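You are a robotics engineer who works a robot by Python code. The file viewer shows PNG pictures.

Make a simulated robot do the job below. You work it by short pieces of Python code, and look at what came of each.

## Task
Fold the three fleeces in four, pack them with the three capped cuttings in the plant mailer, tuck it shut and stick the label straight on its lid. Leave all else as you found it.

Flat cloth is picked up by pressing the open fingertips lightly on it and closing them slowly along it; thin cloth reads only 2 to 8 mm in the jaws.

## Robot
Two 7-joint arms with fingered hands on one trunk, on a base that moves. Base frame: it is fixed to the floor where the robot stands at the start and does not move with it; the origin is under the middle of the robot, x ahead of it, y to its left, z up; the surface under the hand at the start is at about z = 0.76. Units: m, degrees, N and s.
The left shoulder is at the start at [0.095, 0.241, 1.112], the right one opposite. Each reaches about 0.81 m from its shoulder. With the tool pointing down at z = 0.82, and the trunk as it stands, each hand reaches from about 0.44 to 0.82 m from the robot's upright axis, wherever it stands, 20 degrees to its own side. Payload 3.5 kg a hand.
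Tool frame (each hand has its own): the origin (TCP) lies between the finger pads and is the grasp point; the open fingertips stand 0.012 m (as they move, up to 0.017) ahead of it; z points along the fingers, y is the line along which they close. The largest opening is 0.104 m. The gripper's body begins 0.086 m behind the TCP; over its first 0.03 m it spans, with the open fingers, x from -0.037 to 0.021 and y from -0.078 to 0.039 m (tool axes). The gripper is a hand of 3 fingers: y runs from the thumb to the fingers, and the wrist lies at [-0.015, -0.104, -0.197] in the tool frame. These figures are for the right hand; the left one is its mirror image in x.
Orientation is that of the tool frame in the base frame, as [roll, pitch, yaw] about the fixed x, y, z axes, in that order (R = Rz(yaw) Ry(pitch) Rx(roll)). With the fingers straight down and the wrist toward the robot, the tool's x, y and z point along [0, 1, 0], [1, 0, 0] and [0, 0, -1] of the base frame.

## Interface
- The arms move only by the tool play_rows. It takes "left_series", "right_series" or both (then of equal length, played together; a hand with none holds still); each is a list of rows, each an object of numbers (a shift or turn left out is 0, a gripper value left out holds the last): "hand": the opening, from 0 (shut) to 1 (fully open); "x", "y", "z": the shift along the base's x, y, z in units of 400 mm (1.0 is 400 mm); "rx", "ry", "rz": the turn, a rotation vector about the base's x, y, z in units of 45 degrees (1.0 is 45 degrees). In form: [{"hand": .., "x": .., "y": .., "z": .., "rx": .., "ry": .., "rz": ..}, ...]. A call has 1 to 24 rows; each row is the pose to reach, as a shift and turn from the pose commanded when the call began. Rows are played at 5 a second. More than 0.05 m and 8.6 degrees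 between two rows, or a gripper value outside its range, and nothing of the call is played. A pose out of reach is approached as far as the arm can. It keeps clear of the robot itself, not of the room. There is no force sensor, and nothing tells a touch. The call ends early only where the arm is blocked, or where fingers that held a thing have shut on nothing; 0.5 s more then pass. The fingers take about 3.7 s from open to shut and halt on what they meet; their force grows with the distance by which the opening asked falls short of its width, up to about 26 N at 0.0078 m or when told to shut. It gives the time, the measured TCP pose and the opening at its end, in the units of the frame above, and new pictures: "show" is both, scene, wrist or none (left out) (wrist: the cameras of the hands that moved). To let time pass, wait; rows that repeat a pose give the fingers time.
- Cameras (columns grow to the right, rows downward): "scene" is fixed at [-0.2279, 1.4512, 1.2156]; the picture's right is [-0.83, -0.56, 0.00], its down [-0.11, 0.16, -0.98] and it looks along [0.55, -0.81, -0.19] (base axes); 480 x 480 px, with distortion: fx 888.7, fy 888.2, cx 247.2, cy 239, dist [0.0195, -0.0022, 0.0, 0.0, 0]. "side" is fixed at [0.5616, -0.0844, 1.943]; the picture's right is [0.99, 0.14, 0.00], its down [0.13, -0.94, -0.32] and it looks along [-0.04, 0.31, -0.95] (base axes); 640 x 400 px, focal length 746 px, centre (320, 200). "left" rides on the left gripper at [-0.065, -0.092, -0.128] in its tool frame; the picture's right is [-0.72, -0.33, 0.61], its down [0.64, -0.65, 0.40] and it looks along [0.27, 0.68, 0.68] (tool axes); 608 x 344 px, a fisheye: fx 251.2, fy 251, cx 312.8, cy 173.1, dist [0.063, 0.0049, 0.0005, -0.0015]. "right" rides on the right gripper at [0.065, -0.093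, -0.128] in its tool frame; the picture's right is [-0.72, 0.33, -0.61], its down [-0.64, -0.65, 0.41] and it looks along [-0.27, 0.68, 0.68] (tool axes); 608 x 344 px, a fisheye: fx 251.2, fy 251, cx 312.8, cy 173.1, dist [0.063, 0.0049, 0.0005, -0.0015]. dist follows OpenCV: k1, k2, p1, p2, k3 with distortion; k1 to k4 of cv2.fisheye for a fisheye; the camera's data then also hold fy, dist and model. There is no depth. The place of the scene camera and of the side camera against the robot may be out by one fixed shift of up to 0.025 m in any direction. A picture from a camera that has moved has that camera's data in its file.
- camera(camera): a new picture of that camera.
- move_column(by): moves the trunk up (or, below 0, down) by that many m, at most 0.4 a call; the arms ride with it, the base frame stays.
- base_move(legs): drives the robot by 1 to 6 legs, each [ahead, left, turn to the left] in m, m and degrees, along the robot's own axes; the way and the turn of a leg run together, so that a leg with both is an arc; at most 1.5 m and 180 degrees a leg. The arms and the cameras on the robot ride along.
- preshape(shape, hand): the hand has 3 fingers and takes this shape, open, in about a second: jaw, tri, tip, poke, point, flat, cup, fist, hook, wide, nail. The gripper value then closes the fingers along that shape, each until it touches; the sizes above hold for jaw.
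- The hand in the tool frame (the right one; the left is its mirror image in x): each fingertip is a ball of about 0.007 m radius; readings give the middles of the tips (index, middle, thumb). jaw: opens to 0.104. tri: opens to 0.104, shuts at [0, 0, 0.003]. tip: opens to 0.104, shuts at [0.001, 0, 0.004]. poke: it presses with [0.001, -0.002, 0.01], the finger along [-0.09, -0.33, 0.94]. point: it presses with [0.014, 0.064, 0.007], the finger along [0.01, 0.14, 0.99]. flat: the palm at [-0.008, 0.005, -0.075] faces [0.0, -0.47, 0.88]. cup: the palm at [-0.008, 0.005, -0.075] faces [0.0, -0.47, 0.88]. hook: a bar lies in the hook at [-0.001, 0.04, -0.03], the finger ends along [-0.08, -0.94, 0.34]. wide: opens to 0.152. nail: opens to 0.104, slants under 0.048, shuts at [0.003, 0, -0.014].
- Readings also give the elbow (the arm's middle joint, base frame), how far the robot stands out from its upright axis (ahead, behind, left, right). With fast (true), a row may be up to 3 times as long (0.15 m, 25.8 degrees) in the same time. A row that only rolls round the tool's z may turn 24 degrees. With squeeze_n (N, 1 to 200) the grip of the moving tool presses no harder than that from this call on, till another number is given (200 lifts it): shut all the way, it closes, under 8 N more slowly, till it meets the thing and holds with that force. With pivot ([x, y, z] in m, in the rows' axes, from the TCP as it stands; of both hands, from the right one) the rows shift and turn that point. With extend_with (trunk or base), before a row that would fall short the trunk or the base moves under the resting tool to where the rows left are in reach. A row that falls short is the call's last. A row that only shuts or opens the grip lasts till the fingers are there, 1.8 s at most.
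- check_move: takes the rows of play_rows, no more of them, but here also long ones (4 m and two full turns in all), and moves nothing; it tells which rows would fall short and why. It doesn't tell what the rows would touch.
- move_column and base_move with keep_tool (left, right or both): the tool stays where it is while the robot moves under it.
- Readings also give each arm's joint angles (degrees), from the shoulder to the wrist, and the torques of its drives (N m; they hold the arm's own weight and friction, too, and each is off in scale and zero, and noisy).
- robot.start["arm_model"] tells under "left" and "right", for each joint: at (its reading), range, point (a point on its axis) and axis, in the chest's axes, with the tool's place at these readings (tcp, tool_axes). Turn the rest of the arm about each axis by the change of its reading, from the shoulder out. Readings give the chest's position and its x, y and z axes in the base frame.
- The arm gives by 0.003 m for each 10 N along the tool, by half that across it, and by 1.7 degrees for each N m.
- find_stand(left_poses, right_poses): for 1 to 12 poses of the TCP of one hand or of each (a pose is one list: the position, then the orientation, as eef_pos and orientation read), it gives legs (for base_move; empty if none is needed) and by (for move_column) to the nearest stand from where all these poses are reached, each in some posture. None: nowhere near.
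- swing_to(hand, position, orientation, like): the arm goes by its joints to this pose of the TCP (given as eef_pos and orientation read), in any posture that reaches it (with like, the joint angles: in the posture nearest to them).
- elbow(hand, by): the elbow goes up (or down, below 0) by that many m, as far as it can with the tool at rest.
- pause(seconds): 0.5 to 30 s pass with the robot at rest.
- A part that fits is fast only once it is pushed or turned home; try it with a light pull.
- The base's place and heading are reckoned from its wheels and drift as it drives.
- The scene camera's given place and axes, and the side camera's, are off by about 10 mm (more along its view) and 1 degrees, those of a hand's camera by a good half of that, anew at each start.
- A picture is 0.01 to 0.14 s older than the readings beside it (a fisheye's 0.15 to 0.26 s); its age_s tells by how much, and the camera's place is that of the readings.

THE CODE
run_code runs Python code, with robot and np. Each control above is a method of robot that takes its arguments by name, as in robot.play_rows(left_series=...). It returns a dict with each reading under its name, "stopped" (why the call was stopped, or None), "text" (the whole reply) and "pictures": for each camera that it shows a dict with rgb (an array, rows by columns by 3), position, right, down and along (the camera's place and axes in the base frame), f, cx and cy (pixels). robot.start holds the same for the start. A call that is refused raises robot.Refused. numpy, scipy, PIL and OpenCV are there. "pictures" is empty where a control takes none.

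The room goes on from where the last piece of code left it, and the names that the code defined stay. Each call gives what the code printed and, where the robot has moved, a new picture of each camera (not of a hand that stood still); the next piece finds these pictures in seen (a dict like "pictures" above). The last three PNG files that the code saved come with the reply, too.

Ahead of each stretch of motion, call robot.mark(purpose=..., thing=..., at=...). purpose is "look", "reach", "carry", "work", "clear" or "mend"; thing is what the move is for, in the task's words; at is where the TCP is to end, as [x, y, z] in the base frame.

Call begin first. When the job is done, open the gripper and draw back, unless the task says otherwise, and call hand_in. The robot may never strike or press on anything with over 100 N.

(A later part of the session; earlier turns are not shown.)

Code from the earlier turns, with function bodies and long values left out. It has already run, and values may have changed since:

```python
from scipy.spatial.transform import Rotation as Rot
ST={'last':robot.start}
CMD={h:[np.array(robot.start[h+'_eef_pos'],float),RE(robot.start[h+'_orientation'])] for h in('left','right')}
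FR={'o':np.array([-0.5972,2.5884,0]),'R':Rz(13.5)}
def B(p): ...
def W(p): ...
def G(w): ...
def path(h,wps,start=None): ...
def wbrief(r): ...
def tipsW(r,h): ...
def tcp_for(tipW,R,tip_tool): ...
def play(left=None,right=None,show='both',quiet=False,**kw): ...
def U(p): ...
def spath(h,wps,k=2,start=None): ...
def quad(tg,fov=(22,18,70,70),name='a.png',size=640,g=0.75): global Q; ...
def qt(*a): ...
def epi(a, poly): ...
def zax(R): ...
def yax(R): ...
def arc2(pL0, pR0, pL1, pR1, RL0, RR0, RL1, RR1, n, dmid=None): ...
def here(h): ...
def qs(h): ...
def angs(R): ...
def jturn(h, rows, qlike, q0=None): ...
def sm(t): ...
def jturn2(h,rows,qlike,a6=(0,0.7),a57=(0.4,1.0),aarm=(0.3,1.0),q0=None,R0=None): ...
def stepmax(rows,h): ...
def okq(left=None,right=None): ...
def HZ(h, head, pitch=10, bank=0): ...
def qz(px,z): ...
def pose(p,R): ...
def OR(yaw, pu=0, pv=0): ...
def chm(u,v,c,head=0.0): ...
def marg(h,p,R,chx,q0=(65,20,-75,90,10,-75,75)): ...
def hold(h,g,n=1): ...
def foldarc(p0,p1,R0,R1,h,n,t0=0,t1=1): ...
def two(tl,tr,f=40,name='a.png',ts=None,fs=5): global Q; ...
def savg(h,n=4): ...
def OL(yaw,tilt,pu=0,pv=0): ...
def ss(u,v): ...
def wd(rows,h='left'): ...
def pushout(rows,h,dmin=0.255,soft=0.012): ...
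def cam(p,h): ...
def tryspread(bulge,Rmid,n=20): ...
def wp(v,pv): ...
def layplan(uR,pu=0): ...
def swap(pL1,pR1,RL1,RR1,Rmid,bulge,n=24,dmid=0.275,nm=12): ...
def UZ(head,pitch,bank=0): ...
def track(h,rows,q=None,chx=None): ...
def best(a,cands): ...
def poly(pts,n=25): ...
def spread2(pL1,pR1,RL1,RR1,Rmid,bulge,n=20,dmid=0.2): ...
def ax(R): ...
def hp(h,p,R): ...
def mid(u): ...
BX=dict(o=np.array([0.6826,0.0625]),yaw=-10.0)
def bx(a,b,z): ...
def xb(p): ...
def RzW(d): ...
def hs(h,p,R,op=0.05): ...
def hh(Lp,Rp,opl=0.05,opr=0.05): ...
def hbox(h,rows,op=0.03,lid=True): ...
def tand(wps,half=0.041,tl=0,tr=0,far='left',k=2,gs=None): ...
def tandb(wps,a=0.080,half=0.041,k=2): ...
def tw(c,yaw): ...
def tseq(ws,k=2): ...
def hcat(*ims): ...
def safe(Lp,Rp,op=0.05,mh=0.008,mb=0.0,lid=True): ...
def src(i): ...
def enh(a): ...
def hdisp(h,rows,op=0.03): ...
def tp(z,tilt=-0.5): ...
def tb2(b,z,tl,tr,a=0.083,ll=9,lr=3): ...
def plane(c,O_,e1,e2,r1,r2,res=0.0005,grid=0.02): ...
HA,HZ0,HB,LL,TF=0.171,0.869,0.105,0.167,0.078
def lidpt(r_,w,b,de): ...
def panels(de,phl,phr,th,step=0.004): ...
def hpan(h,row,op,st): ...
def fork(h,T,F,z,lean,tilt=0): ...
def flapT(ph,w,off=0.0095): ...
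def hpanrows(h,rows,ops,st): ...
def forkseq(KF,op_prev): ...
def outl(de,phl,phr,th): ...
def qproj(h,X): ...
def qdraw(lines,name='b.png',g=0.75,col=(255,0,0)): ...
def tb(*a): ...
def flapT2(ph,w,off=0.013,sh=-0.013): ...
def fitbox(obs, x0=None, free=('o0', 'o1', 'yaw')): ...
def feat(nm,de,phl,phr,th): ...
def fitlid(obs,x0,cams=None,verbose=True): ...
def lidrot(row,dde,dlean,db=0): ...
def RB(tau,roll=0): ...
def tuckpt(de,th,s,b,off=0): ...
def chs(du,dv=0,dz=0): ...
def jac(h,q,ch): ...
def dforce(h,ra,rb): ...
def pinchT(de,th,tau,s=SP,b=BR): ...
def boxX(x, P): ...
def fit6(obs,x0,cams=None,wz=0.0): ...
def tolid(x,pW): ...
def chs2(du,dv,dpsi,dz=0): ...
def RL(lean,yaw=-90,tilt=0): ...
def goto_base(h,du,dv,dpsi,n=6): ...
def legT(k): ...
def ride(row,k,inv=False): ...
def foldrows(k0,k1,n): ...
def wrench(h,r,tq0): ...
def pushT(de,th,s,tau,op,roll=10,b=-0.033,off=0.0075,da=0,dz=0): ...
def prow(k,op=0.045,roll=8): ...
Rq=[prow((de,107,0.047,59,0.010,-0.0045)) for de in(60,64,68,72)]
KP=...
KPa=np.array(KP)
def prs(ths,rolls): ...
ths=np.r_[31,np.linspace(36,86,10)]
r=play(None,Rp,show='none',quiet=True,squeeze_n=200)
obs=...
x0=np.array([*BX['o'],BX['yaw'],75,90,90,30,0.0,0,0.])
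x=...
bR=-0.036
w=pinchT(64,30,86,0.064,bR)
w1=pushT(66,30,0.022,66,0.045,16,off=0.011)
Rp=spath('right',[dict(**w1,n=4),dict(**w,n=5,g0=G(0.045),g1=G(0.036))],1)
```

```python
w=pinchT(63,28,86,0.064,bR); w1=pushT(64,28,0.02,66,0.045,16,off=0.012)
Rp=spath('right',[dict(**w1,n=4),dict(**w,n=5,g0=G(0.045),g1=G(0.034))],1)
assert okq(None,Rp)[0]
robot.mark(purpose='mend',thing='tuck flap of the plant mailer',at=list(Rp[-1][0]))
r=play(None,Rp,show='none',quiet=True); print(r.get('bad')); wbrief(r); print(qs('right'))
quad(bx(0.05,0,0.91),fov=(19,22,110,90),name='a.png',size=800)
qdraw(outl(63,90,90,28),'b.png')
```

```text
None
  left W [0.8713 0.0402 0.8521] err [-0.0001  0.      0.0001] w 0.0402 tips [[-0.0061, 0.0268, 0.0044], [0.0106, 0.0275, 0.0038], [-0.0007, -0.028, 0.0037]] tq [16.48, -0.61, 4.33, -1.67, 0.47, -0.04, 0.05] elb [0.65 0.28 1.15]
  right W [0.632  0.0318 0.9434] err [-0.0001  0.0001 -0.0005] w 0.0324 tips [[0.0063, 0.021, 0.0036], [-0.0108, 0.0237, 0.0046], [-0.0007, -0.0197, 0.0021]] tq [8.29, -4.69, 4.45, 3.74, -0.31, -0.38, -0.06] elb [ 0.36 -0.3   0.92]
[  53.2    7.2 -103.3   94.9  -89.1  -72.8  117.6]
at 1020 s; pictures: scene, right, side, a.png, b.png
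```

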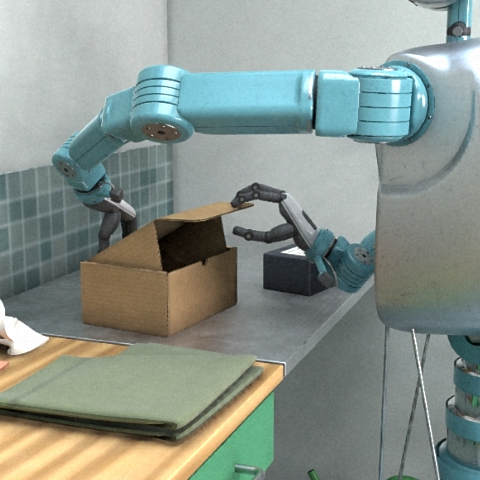

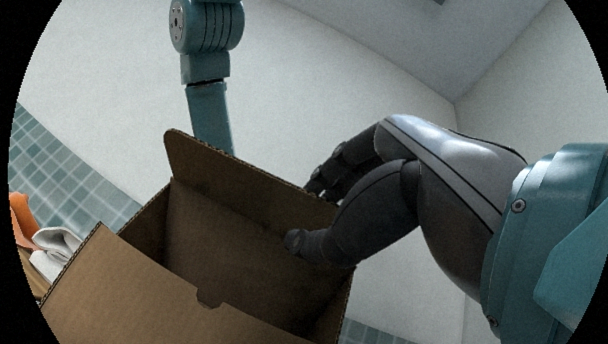

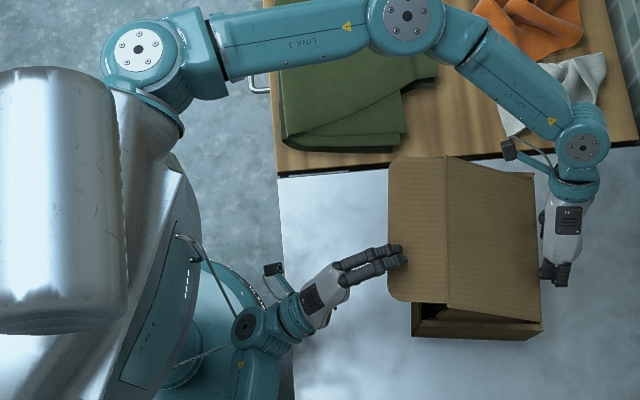

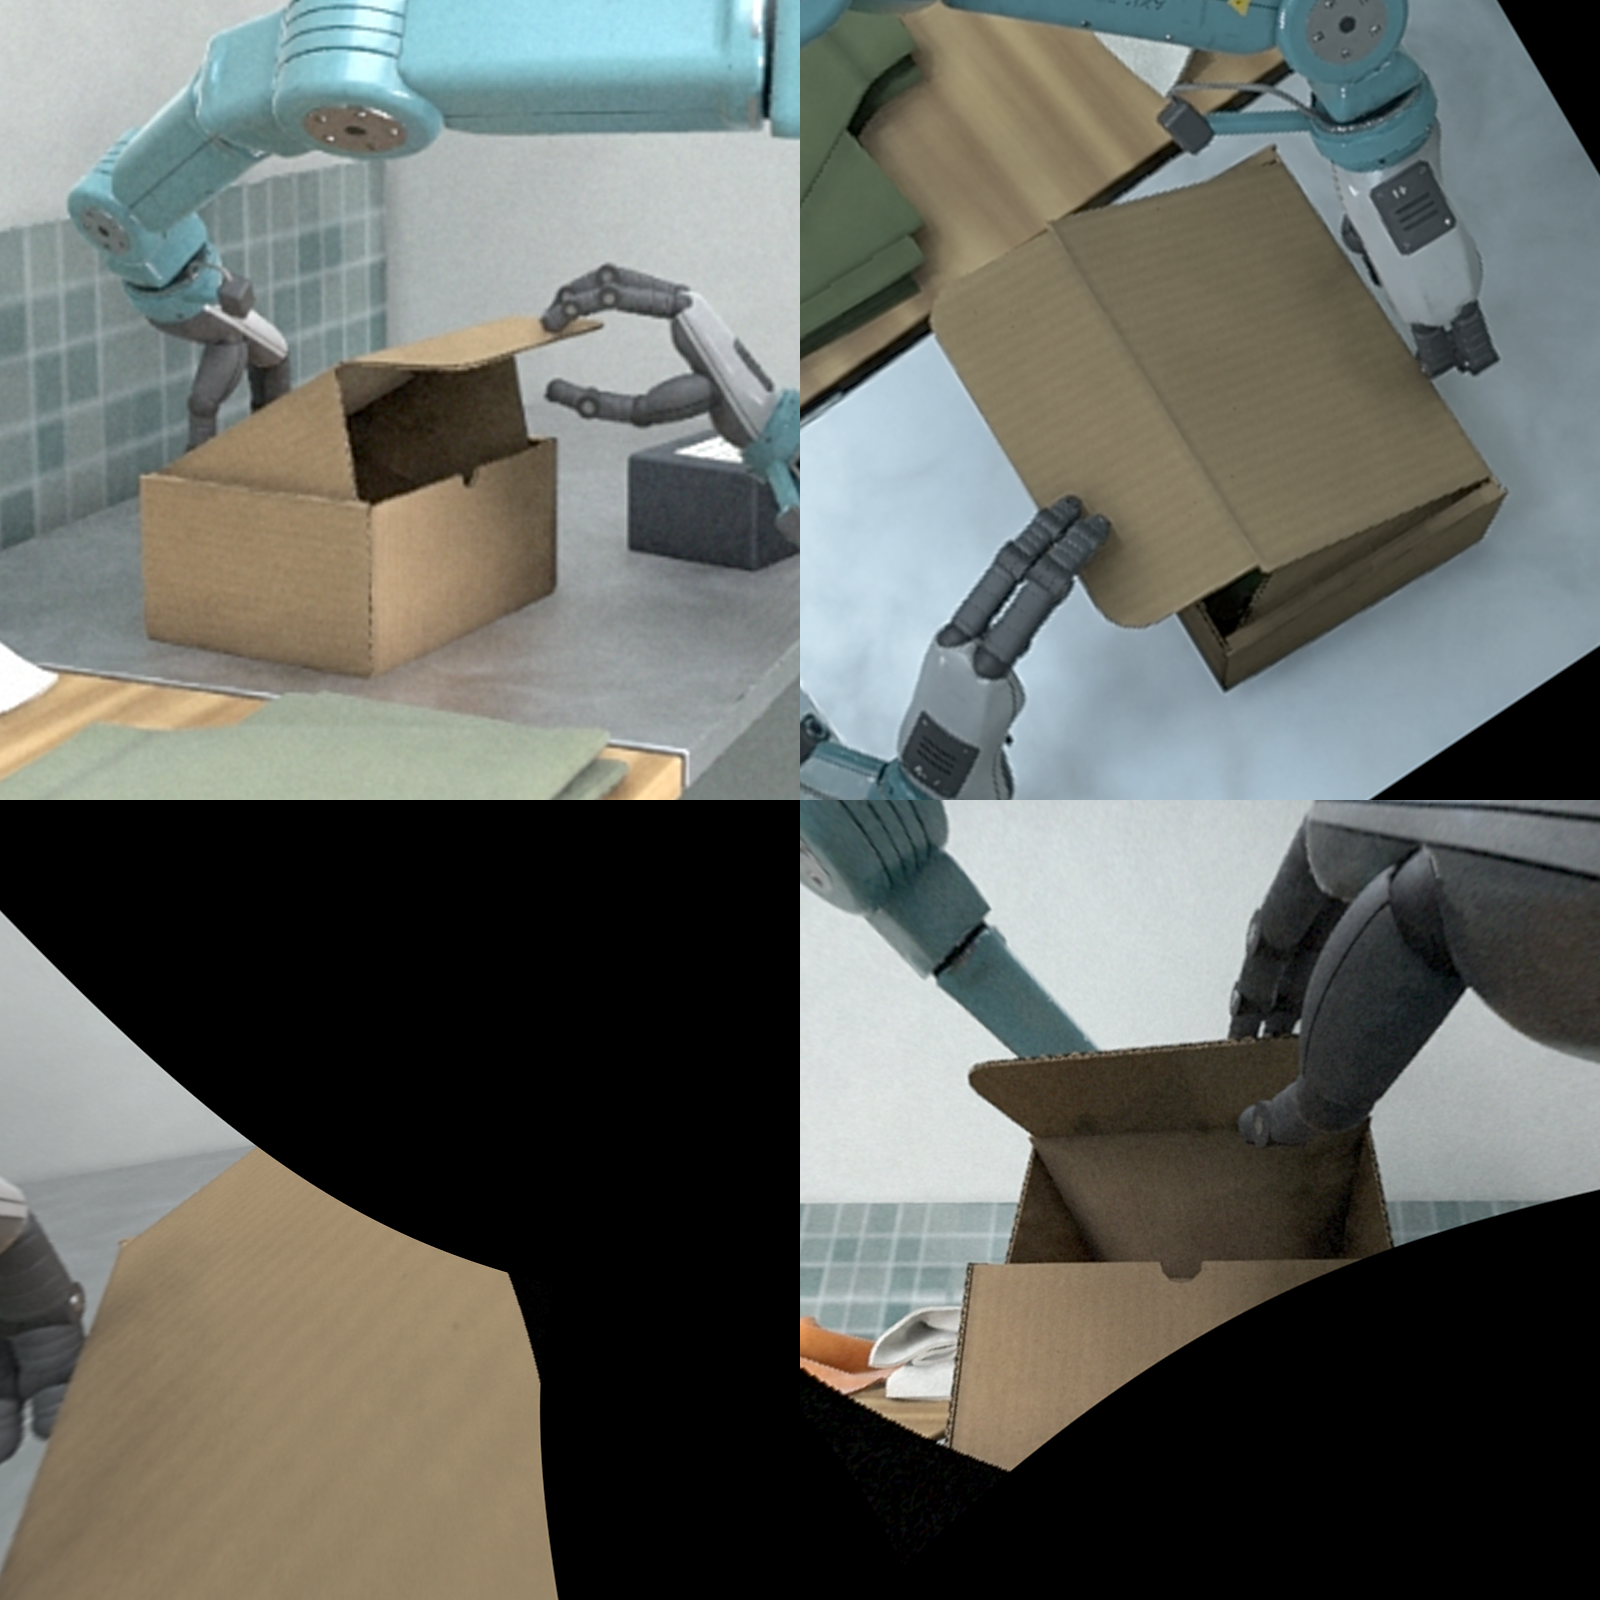

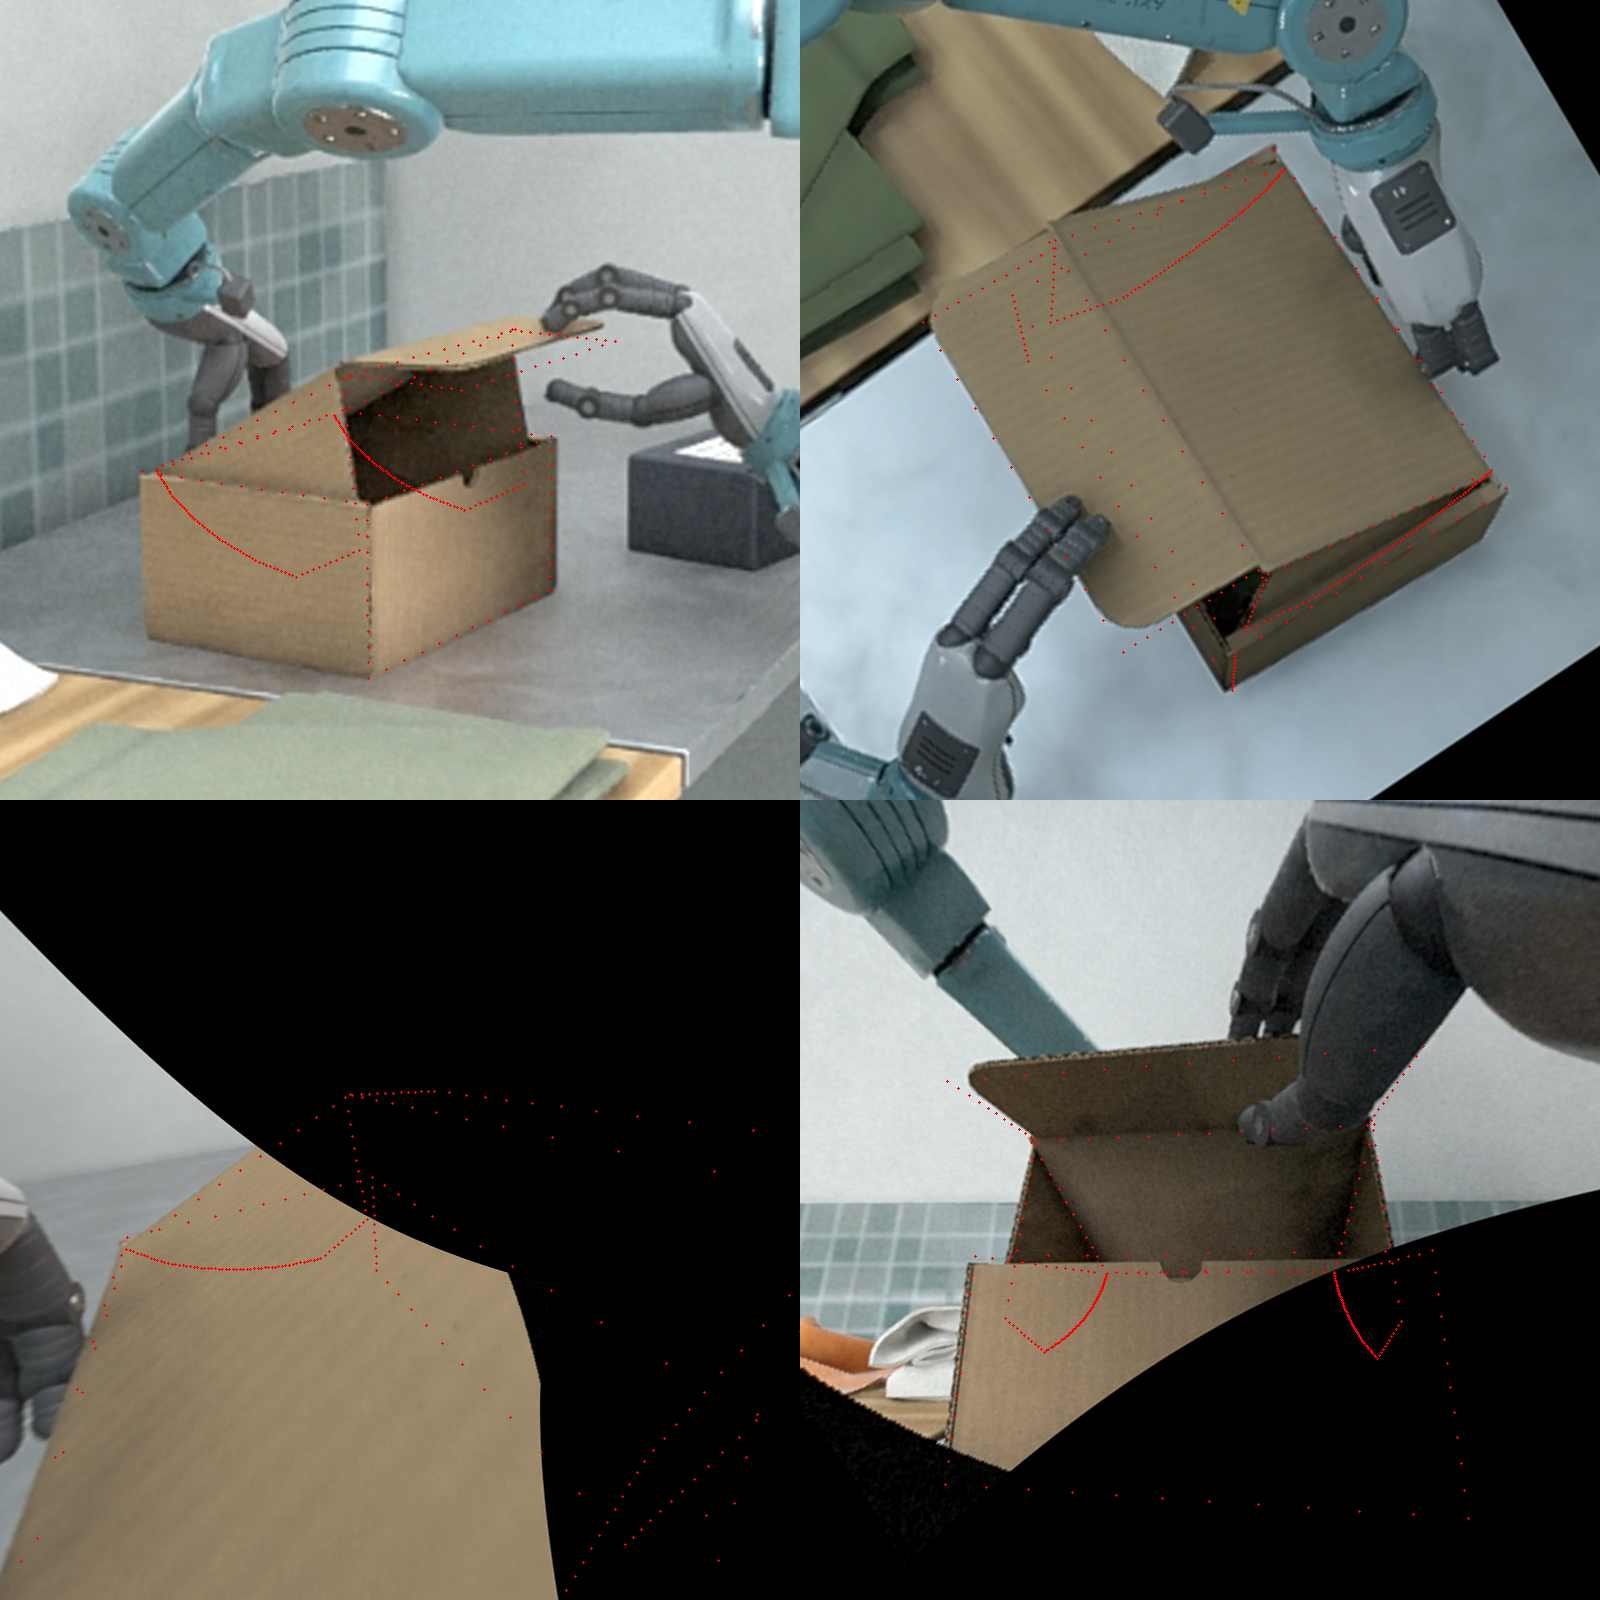

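```python
obs=[('FLt',(371,504)),('FLb',(372,675)),('FRt',(556,438)),('FRb',(555,590)),('BLt',(140,474)),('BLb',(147,637)),('CL',(336,363)),('E',(490,361)),('E',(580,333)),
('FRb',(1226,692)),('BRt',(1507,490)),('BLt',(1274,146)),('CL',(1047,222)),('CR',(1267,572)),('E',(945,355)),('E',(1010,465)),('E',(1095,603)),
('FLt',(968,1263)),('CL',(1029,1136)),('E',(1020,1060)),('E',(1220,1043)),('BRt',(118,1241))]
x0=np.array([*BX['o'],BX['yaw'],60,90,90,30,0.0,0,0.])
for cs in(('scene','side'),('right',),None): x=fit6(obs,x0,cs,wz=3)
for t in tipsW(ST['last'],'right'): print(tolid(x,t))
# edge of the flap as the hand's own camera sees it, cut with the plane under the fingertips
for px in((1020,1060),(1120,1052),(1220,1043)):
    X=qz(px,0.958); print(np.round(xb(X),4))
print([np.round(xb(t),4) for t in tipsW(ST['last'],'right')])
```

```text
('scene', 'side') o [0.6783 0.0647] yaw -7.6 de 60.0 ph 90 90 th 28.4 z 0.0002 roll -0.0 pitch 0.0 rms 1.76 corner z [np.float64(0.0), np.float64(0.0), np.float64(0.0), np.float64(0.0)]
('right',) o [0.7066 0.0821] yaw -7.5 de 55.7 ph 90 90 th 25.2 z -0.0001 roll -0.0 pitch -0.0 rms 0.63 corner z [np.float64(-0.0), np.float64(0.0), np.float64(-0.0), np.float64(0.0)]
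None o [0.679  0.0647] yaw -7.4 de 60.3 ph 90 90 th 28.1 z -0.0000 roll -0.1 pitch 0.1 rms 2.2 corner z [np.float64(-0.0), np.float64(0.0), np.float64(-0.0), np.float64(-0.0)]
{'box': array([-0.0406, -0.0317,  0.9642]), 'r': np.float64(0.2309), 'w': np.float64(0.0221), 's': np.float64(0.0668), 'off': np.float64(0.0107)}
{'box': array([-0.0325, -0.0469,  0.9663]), 'r': np.float64(0.225), 'w': np.float64(0.0162), 's': np.float64(0.0588), 'off': np.float64(0.013)}
{'box': array([-0.0419, -0.0387,  0.9235]), 'r': np.float64(0.2119), 'w': np.float64(0.0581), 's': np.float64(0.067), 'off': np.float64(-0.0301)}
[-0.0456  0.0736  0.958 ]
[-0.0458  0.0245  0.958 ]
[-0.0467 -0.0216  0.958 ]
[array([-0.0424, -0.0299,  0.9643]), array([-0.0344, -0.0451,  0.9664]), array([-0.0438, -0.037 ,  0.9236])]
at 1020 s; pictures: none, as the robot has not moved
```

```python
BX['o']=np.array([0.685,0.064]); BX['yaw']=-7.4
SP=0.0625; bR=-0.0375
def frow(k,roll):
    R_=RB(k[2],roll); p=tuckpt(k[0],k[1],SP,bR)+np.array([k[3],0,k[4]]); return (B(tcp_for(bx(*p),R_,np.array([0,0,0.003]))),R_,0.0)
KF=np.array([(60,28,86,-0.0055,0),(56,45,86,0,-0.002),(50,63,89,0.008,-0.005),(45,77,92,0.008,-0.005),(40,91,95,0.008,-0.0055)])
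x1=frow(KF[0],24); R1=path('right',[dict(p=W(x1[0]),R=x1[1],n=4,g0=G(0.034),g1=G(0.012))])+[x1]
ths=np.linspace(32,91,13); R2=[frow([np.interp(t,KF[:,1],KF[:,j]) for j in range(5)],ro) for t,ro in zip(ths,np.linspace(24,22,13))]
pv=B(bx(0.174,-0.028,0.869)); axb=FR['R'].apply(np.array(bx(0,1,0))-np.array(bx(0,0,0)))
def about(row,pv,deg): Rr=Rot.from_rotvec(axb*np.radians(deg)); return (pv+Rr.apply(row[0]-pv),Rr*row[1],None)
L1=[about(CMD['left'],pv,d) for d in(1.4,2.8,4.2,5.6,7)]
print(ax(L1[-1][1])[2],hpan('left',L1[-1],0.04,(39,90,90,90))['lid'],np.round(xb(W(L1[-1][0])),4))
P,rad=hs('left',W(L1[-1][0]),L1[-1][1],0.04); c=xb(P[18]); print(c,(c[2]-HZ0)*np.sin(np.radians(39))-(HA-c[0])*np.cos(np.radians(39)))
print(okq(L1+[L1[-1]]*13,R1+R2),stepmax(R1+R2,'right'),hbox('right',R2,0.003,False).min(),hdisp('right',R1+R2).min())
print([np.round(t[3],3) for t in track('right',R1+R2)[4::3]],track('right',R1+R2)[-1][3])
```

```text
[-0.0173  0.0021 -0.9998] (-0.005, 3) [0.1857 0.0004 0.8504]
[0.1231 0.0925 0.9795] 0.03234532912280563
(True, '') (1.1, np.float64(0.006)) 0.028 0.061
[array([ 0.445, -0.039,  0.863]), array([ 0.454, -0.039,  0.858]), array([ 0.473, -0.04 ,  0.85 ]), array([ 0.494, -0.041,  0.841]), array([ 0.516, -0.042,  0.833])] [ 0.5242 -0.0427  0.8307]
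at 1020 s; pictures: scene, side
```

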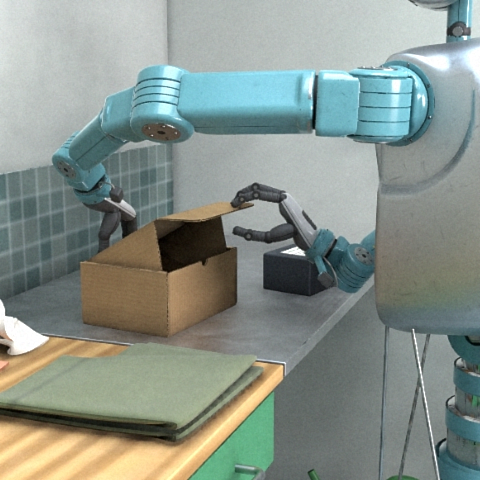

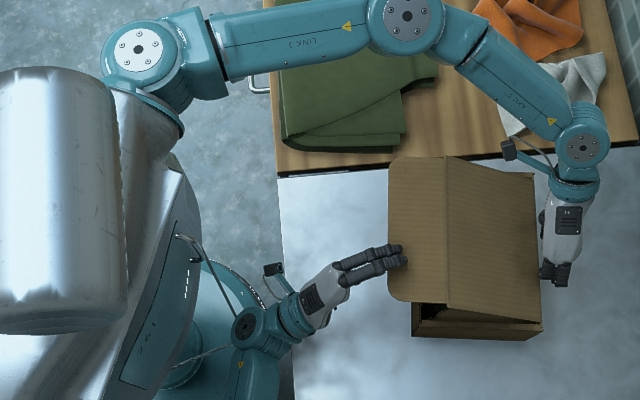

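```python
R2=[frow([np.interp(t,KF[:,1],KF[:,j]) for j in range(5)],ro) for t,ro in zip(ths,np.linspace(24,15,13))]
def farm(rows,pts=((0.5117,-0.1662,0.835),(0.542,-0.152,0.836),(0.4943,-0.2401,0.835))):
    o=[]
    for t in track('right',rows):
        e,w_=t[2],t[3]; d=w_-e; o.append(min(np.linalg.norm(e+d*np.clip((np.array(p)-e)@d/(d@d),0,1)-p) for p in pts))
    return np.round(o,3)
print(farm(R1+R2)); assert okq(L1+[L1[-1]]*13,R1+R2)[0]
robot.mark(purpose='mend',thing='tuck flap of the plant mailer',at=list(R1[-1][0]))
r=play(L1,R1,show='none',quiet=True,squeeze_n=19); print(r.get('bad')); wbrief(r)
assert not r.get('bad')
robot.mark(purpose='work',thing='tuck flap of the plant mailer',at=list(R2[-1][0]))
r=play(None,R2,show='none',quiet=True); print(r.get('bad')); wbrief(r); print(qs('right'))
print(wrench('right',r,[9.9,-4.0,6.5,3.4,-0.70,-0.1,0.05]),wrench('left',r,[16.2,-0.6,4.3,-1.6,0.45,-0.2,0.05]))
quad(bx(0.05,0,0.91),fov=(19,22,110,90),name='a.png',size=800)
qdraw(outl(40,90,90,91),'b.png')
```

```text
[0.114 0.113 0.114 0.114 0.114 0.112 0.11  0.109 0.107 0.103 0.099 0.096
 0.093 0.09  0.088 0.085 0.083 0.081]
None
  left W [0.869  0.0409 0.8505] err [-0.0003  0.0003  0.0001] w 0.0401 tips [[-0.0061, 0.0268, 0.0044], [0.0106, 0.0275, 0.0038], [-0.0007, -0.028, 0.0037]] tq [17.41, -0.48, 3.41, -1.45, 0.55, 0.0, 0.08] elb [0.66 0.25 1.13]
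  right W [0.6358 0.031  0.9555] err [-0.0002 -0.0004  0.0006] w 0.0051 tips [[0.006, 0.0075, 0.0038], [-0.0113, 0.009, 0.0041], [-0.0005, -0.0109, 0.0035]] tq [7.35, -3.52, 4.21, 3.34, -0.37, -0.35, 0.06] elb [ 0.37 -0.3   0.93]
None
  left W [0.8719 0.0411 0.8514] err [0.0025 0.0012 0.001 ] w 0.0393 tips [[-0.0061, 0.0268, 0.0044], [0.0106, 0.0275, 0.0038], [-0.0007, -0.028, 0.0037]] tq [14.96, -1.31, 3.07, 1.99, 0.93, 2.54, 0.03] elb [0.65 0.25 1.13]
  right W [0.6941 0.0263 0.9574] err [-0.0078  0.0014  0.0072] w 0.0027 tips [[0.0072, 0.0052, 0.0035], [-0.0101, 0.0122, 0.0034], [-0.0015, -0.0101, 0.0024]] tq [6.21, 1.54, 4.1, -2.08, 3.62, 1.46, -0.23] elb [ 0.38 -0.24  0.93]
[ 53.3  -3.5 -98.2  71.4 -97.9 -77.7 125.3]
(array([ 11.67,  -0.56, -15.52]), array([-3.69,  5.54, -2.4 , -5.48,  4.32,  1.56, -0.28])) (array([-12.21,   1.48,   3.4 ]), array([-1.24, -0.71, -1.23,  3.59,  0.48,  2.74, -0.02]))
at 1024 s; pictures: scene, right, left, side, a.png, b.png
```

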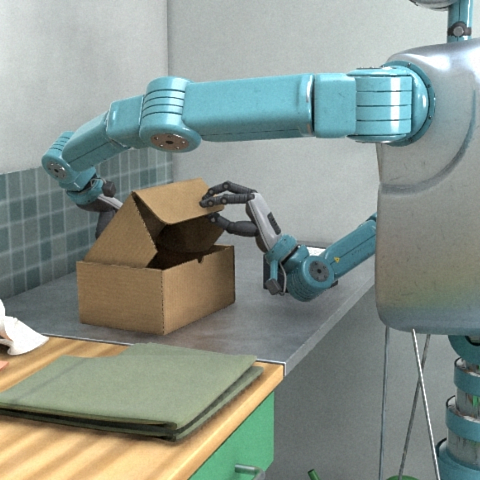

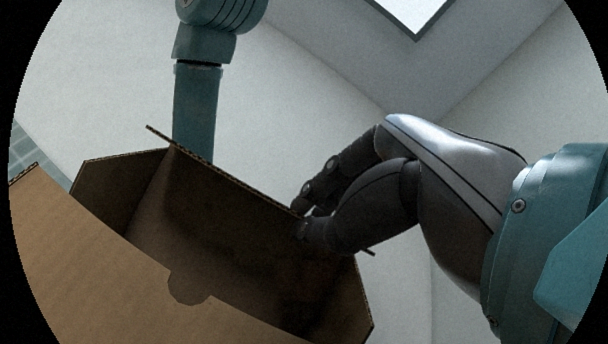

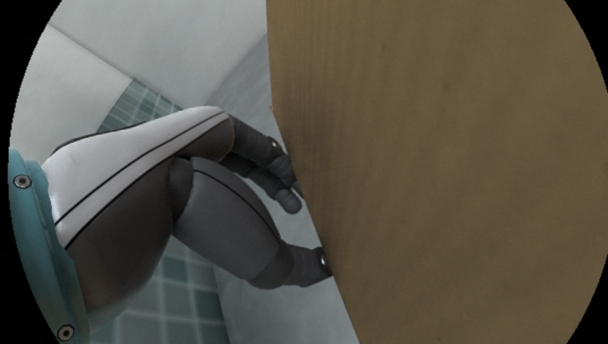

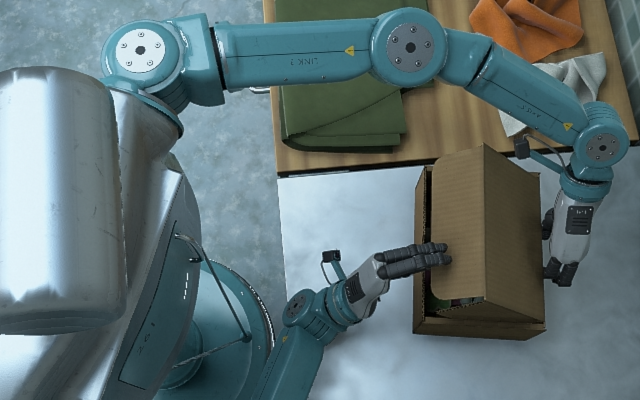

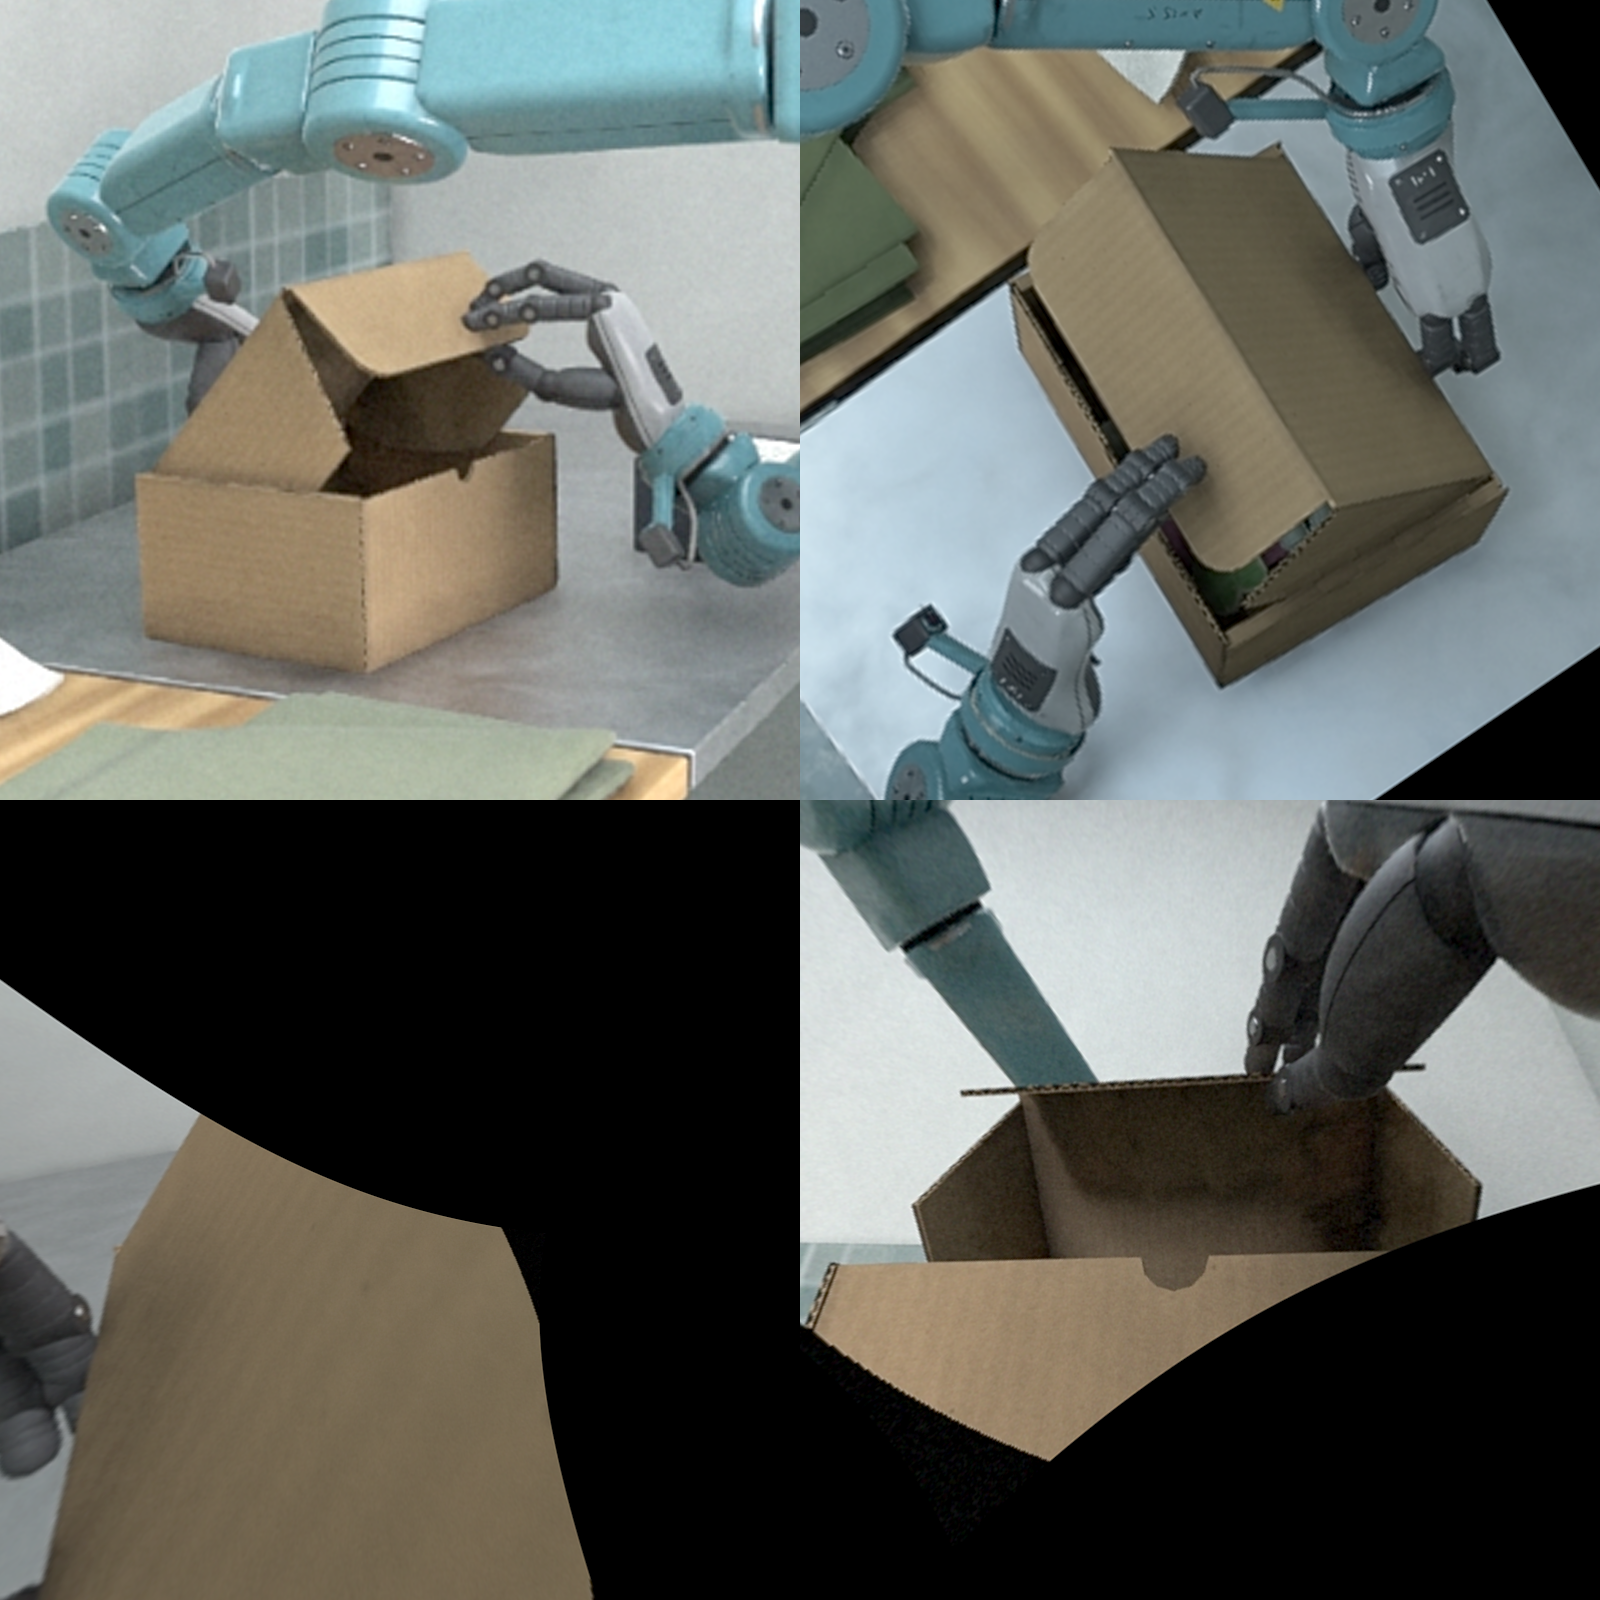

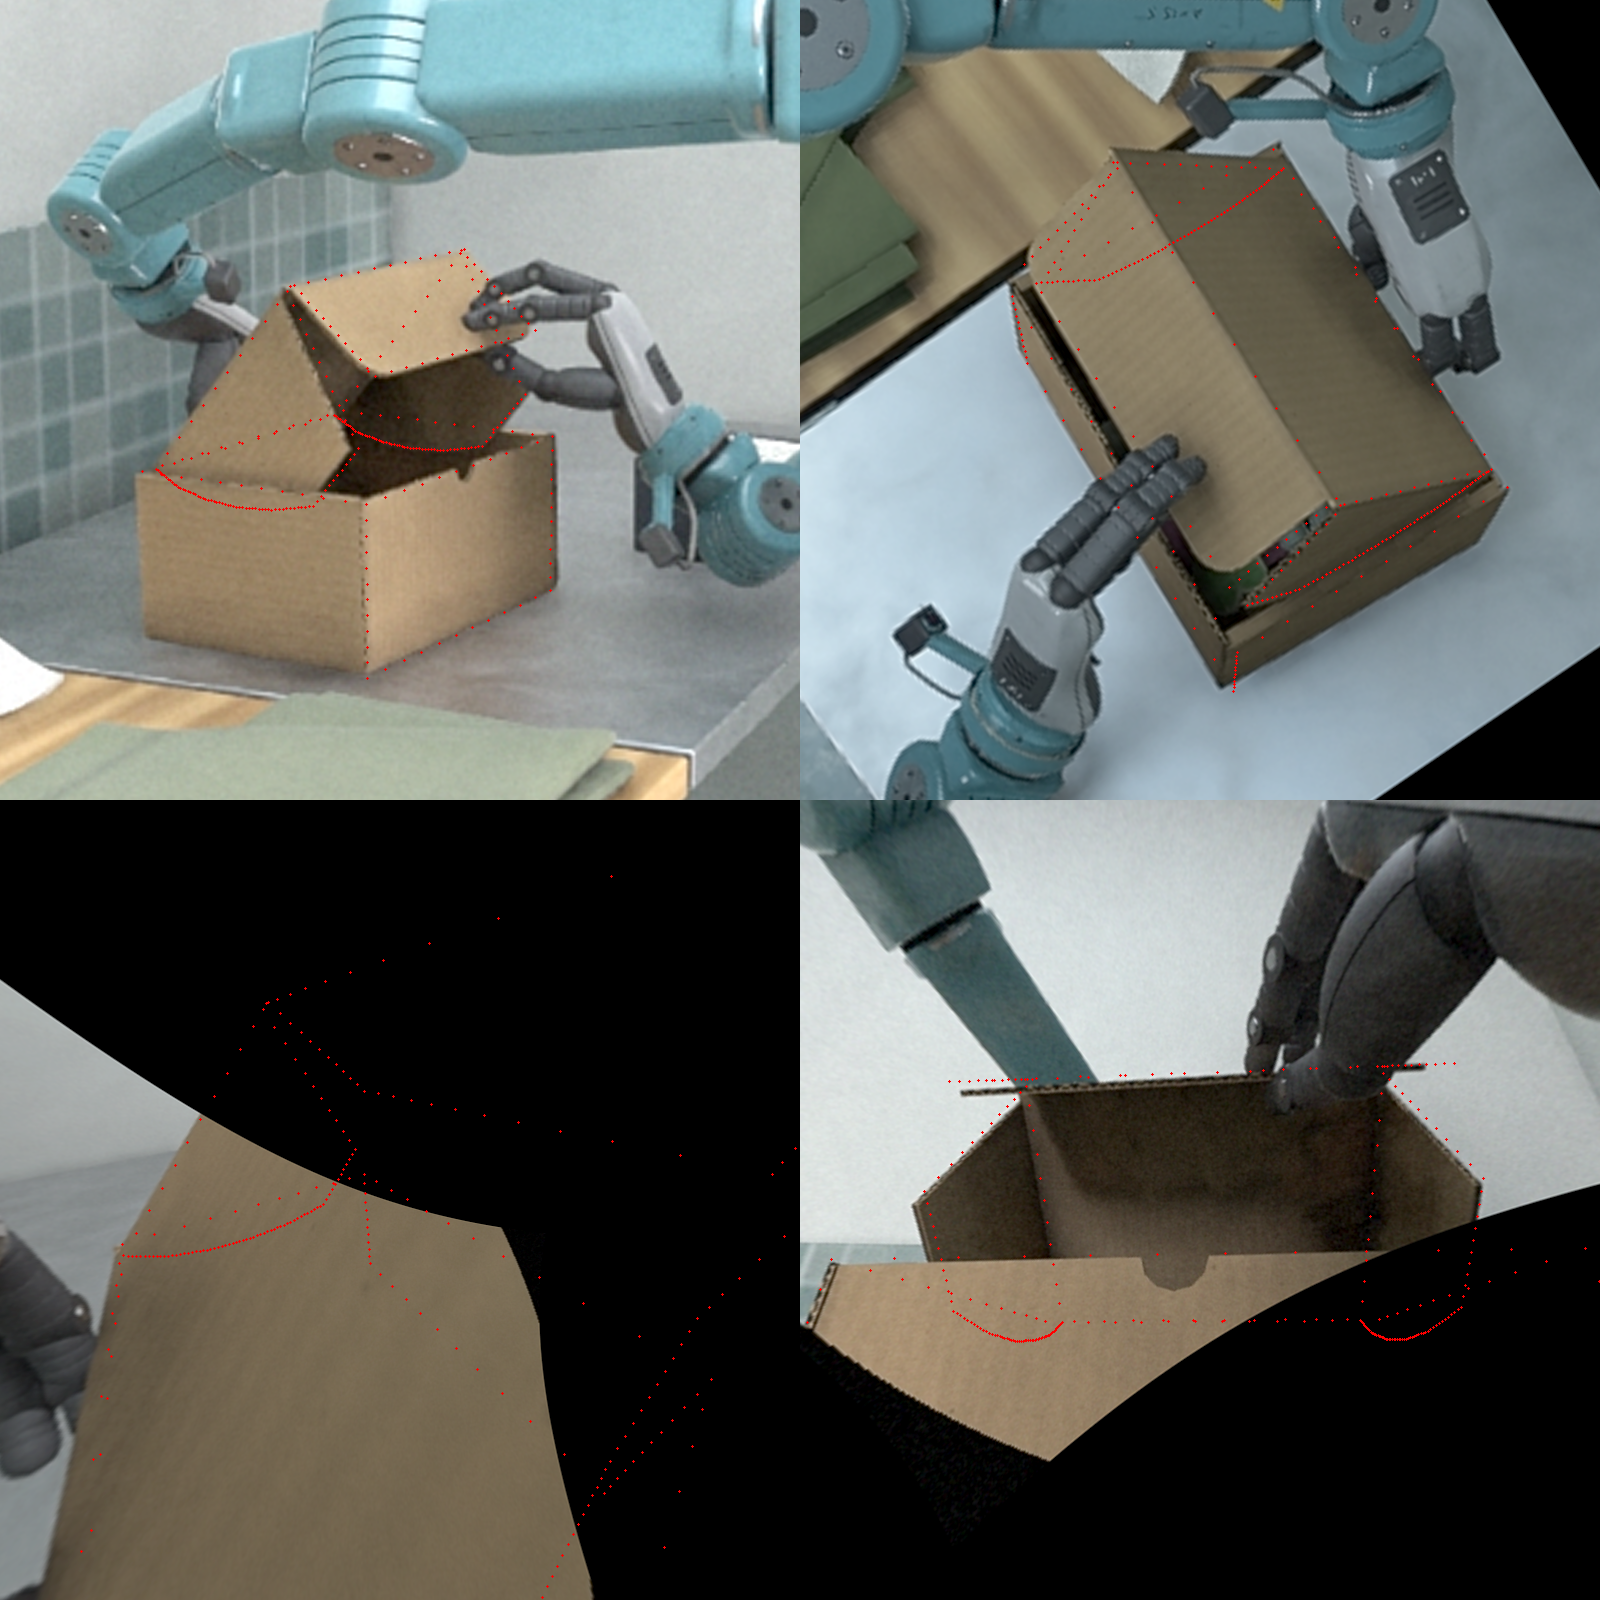

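```python
obs=[('FLt',(365,497)),('FLb',(366,672)),('FRt',(555,434)),('FRb',(557,587)),('BLt',(136,474)),('BLb',(145,637)),('CL',(284,289)),('CR',(468,252)),('E',(410,370)),('E',(510,340)),('DLt',(351,447)),
('FRb',(1222,688)),('BRt',(1508,487)),('BLt',(1279,143)),('CL',(1112,148)),('CR',(1338,506)),('FLt',(1010,283)),('E',(1050,315)),('E',(1100,400)),('E',(1190,548)),
('FLt',(833,1264)),('E',(1020,1090)),('E',(1220,1079)),('DLt',(915,1205)),('DRt',(1480,1187))]
x0=np.array([*BX['o'],BX['yaw'],40,90,90,92,0.0,0,0.])
for cs in(('scene','side'),None): x=fit6(obs,x0,cs,wz=0.3)
for t in tipsW(ST['last'],'right'): print(tolid(x,t))
ftm=tipsW(ST['last'],'right')[:2].mean(0); print(xb(ftm),xb(here('right')),tolid(np.array([*BX['o'],BX['yaw'],40,90,90,92,0,0,0]),ftm))
```

```text
('scene', 'side') o [0.6823 0.0689] yaw -8.6 de 42.2 ph 90 90 th 87.8 z 0.0044 roll 0.2 pitch 1.8 rms 1.72 corner z [np.float64(0.005), np.float64(0.004), np.float64(-0.001), np.float64(-0.001)]
None o [0.6829 0.0683] yaw -8.7 de 42.4 ph 90 90 th 90.0 z 0.0038 roll -0.0 pitch 1.7 rms 1.95 corner z [np.float64(0.004), np.float64(0.004), np.float64(-0.001), np.float64(-0.001)]
{'box': array([ 0.0122, -0.032 ,  0.9594]), 'r': np.float64(0.1738), 'w': np.float64(0.0564), 's': np.float64(0.0563), 'off': np.float64(0.0069)}
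{'box': array([ 0.016 , -0.0487,  0.9669]), 'r': np.float64(0.1768), 'w': np.float64(0.0484), 's': np.float64(0.0484), 'off': np.float64(0.0098)}
{'box': array([ 0.016 , -0.0405,  0.9444]), 'r': np.float64(0.1602), 'w': np.float64(0.0636), 's': np.float64(0.0636), 'off': np.float64(-0.0067)}
[ 0.0165 -0.0367  0.9665] [ 0.0216 -0.0383  0.9502] {'box': array([ 0.0165, -0.0367,  0.9665]), 'r': np.float64(0.174), 'w': np.float64(0.0557), 's': np.float64(0.0554), 'off': np.float64(0.0089)}
at 1024 s; pictures: none, as the robot has not moved
```

```python
BX['o']=np.array([0.6845,0.067]); BX['yaw']=-8.2
bP=xb(ftm)[1]; print(bP)
def prow2(k):
    de,th,s,tau,op,da,dz,roll=k; R_=RB(tau,roll); p=tuckpt(de,th,s,bP,0.0085)+np.array([da,0,dz])
    return (B(tcp_for(bx(*p),R_,np.array([-0.0025,0.0075+op/2+0.001,0.004]))),R_,G(max(op,0.0125)))
KP=np.array([(40.6,91,0.0545,95,0.001,0.0078,-0.0072,15),(43.5,97,0.053,87,0.015,0.0085,-0.0065,14),(47,103,0.050,73,0.03,0.0105,-0.006,12),(50,107.5,0.047,56,0.036,0.012,-0.005,10)])
x_=prow2(KP[0]); print(W(x_[0])-here('right'))
kk=np.linspace(0,3,13)[1:]; Rp=[prow2([np.interp(k,range(4),KP[:,j]) for j in range(8)]) for k in kk]
print(okq(None,Rp),stepmax(Rp,'right'),[float(hbox('right',[x_],x_[2]*0.1036,False)[0]) for x_ in Rp],farm(Rp).min(),min(t[3][2] for t in track('right',Rp)))
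```

```text
-0.039338553266802655
[-0.0026  0.0033 -0.0008]
(True, '') (4.3, np.float64(0.007)) [0.024, 0.022, 0.021, 0.019, 0.017, 0.013, 0.011, 0.009, 0.012, 0.011, 0.01, 0.009] 0.089 0.8310143309478946
at 1024 s; pictures: scene, side
```

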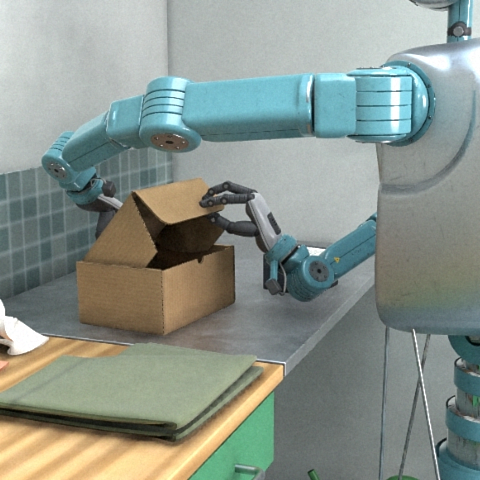

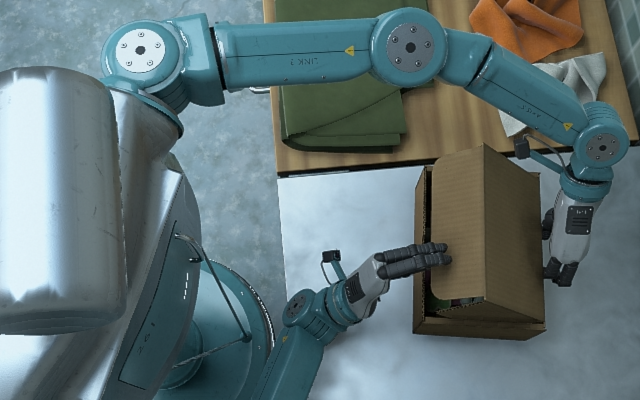

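```python
bP-=0.003; KP[0,5]+=0.002; KP[1,5]+=0.001
Rp=[prow2([np.interp(k,range(4),KP[:,j]) for j in range(8)]) for k in kk]
assert okq(None,Rp)[0]
robot.mark(purpose='work',thing='tuck flap of the plant mailer',at=list(Rp[-1][0]))
r=play(None,Rp,show='none',quiet=True,squeeze_n=26); print(r.get('bad')); wbrief(r); print(qs('right'))
print(wrench('right',r,[9.3,-4.6,5.3,3.5,-0.76,0.1,0.05]),wrench('left',r,[16.2,-0.6,4.3,-1.6,0.45,-0.2,0.05]))
quad(bx(0.05,0,0.91),fov=(19,22,110,90),name='a.png',size=800)
qdraw(outl(50,90,90,107.5),'b.png')
```

```text
None
  left W [0.8697 0.0411 0.8509] err [0.0003 0.0007 0.0005] w 0.0396 tips [[-0.0061, 0.0268, 0.0044], [0.0106, 0.0275, 0.0038], [-0.0007, -0.028, 0.0037]] tq [16.38, -0.75, 3.52, -0.76, 0.71, 0.51, 0.05] elb [0.66 0.25 1.13]
  right W [0.6886 0.026  0.912 ] err [-0.0009  0.0005  0.0003] w 0.0378 tips [[0.0064, 0.0253, 0.0043], [-0.0106, 0.0294, 0.0037], [0.0004, -0.0257, 0.0027]] tq [6.65, -5.64, 3.98, 3.77, -0.25, -0.17, 0.03] elb [ 0.34 -0.24  0.89]
[ 40.5  -1.7 -80.3  97.9 -57.1 -64.9  82.6]
(array([-7.07, -1.29, -1.36]), array([-2.65, -1.04, -1.32,  0.27,  0.51, -0.27, -0.02])) (array([-3.2 ,  0.47,  1.58]), array([ 0.18, -0.15, -0.78,  0.84,  0.26,  0.71,  0.  ]))
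at 1027 s; pictures: scene, right, side, a.png, b.png
```

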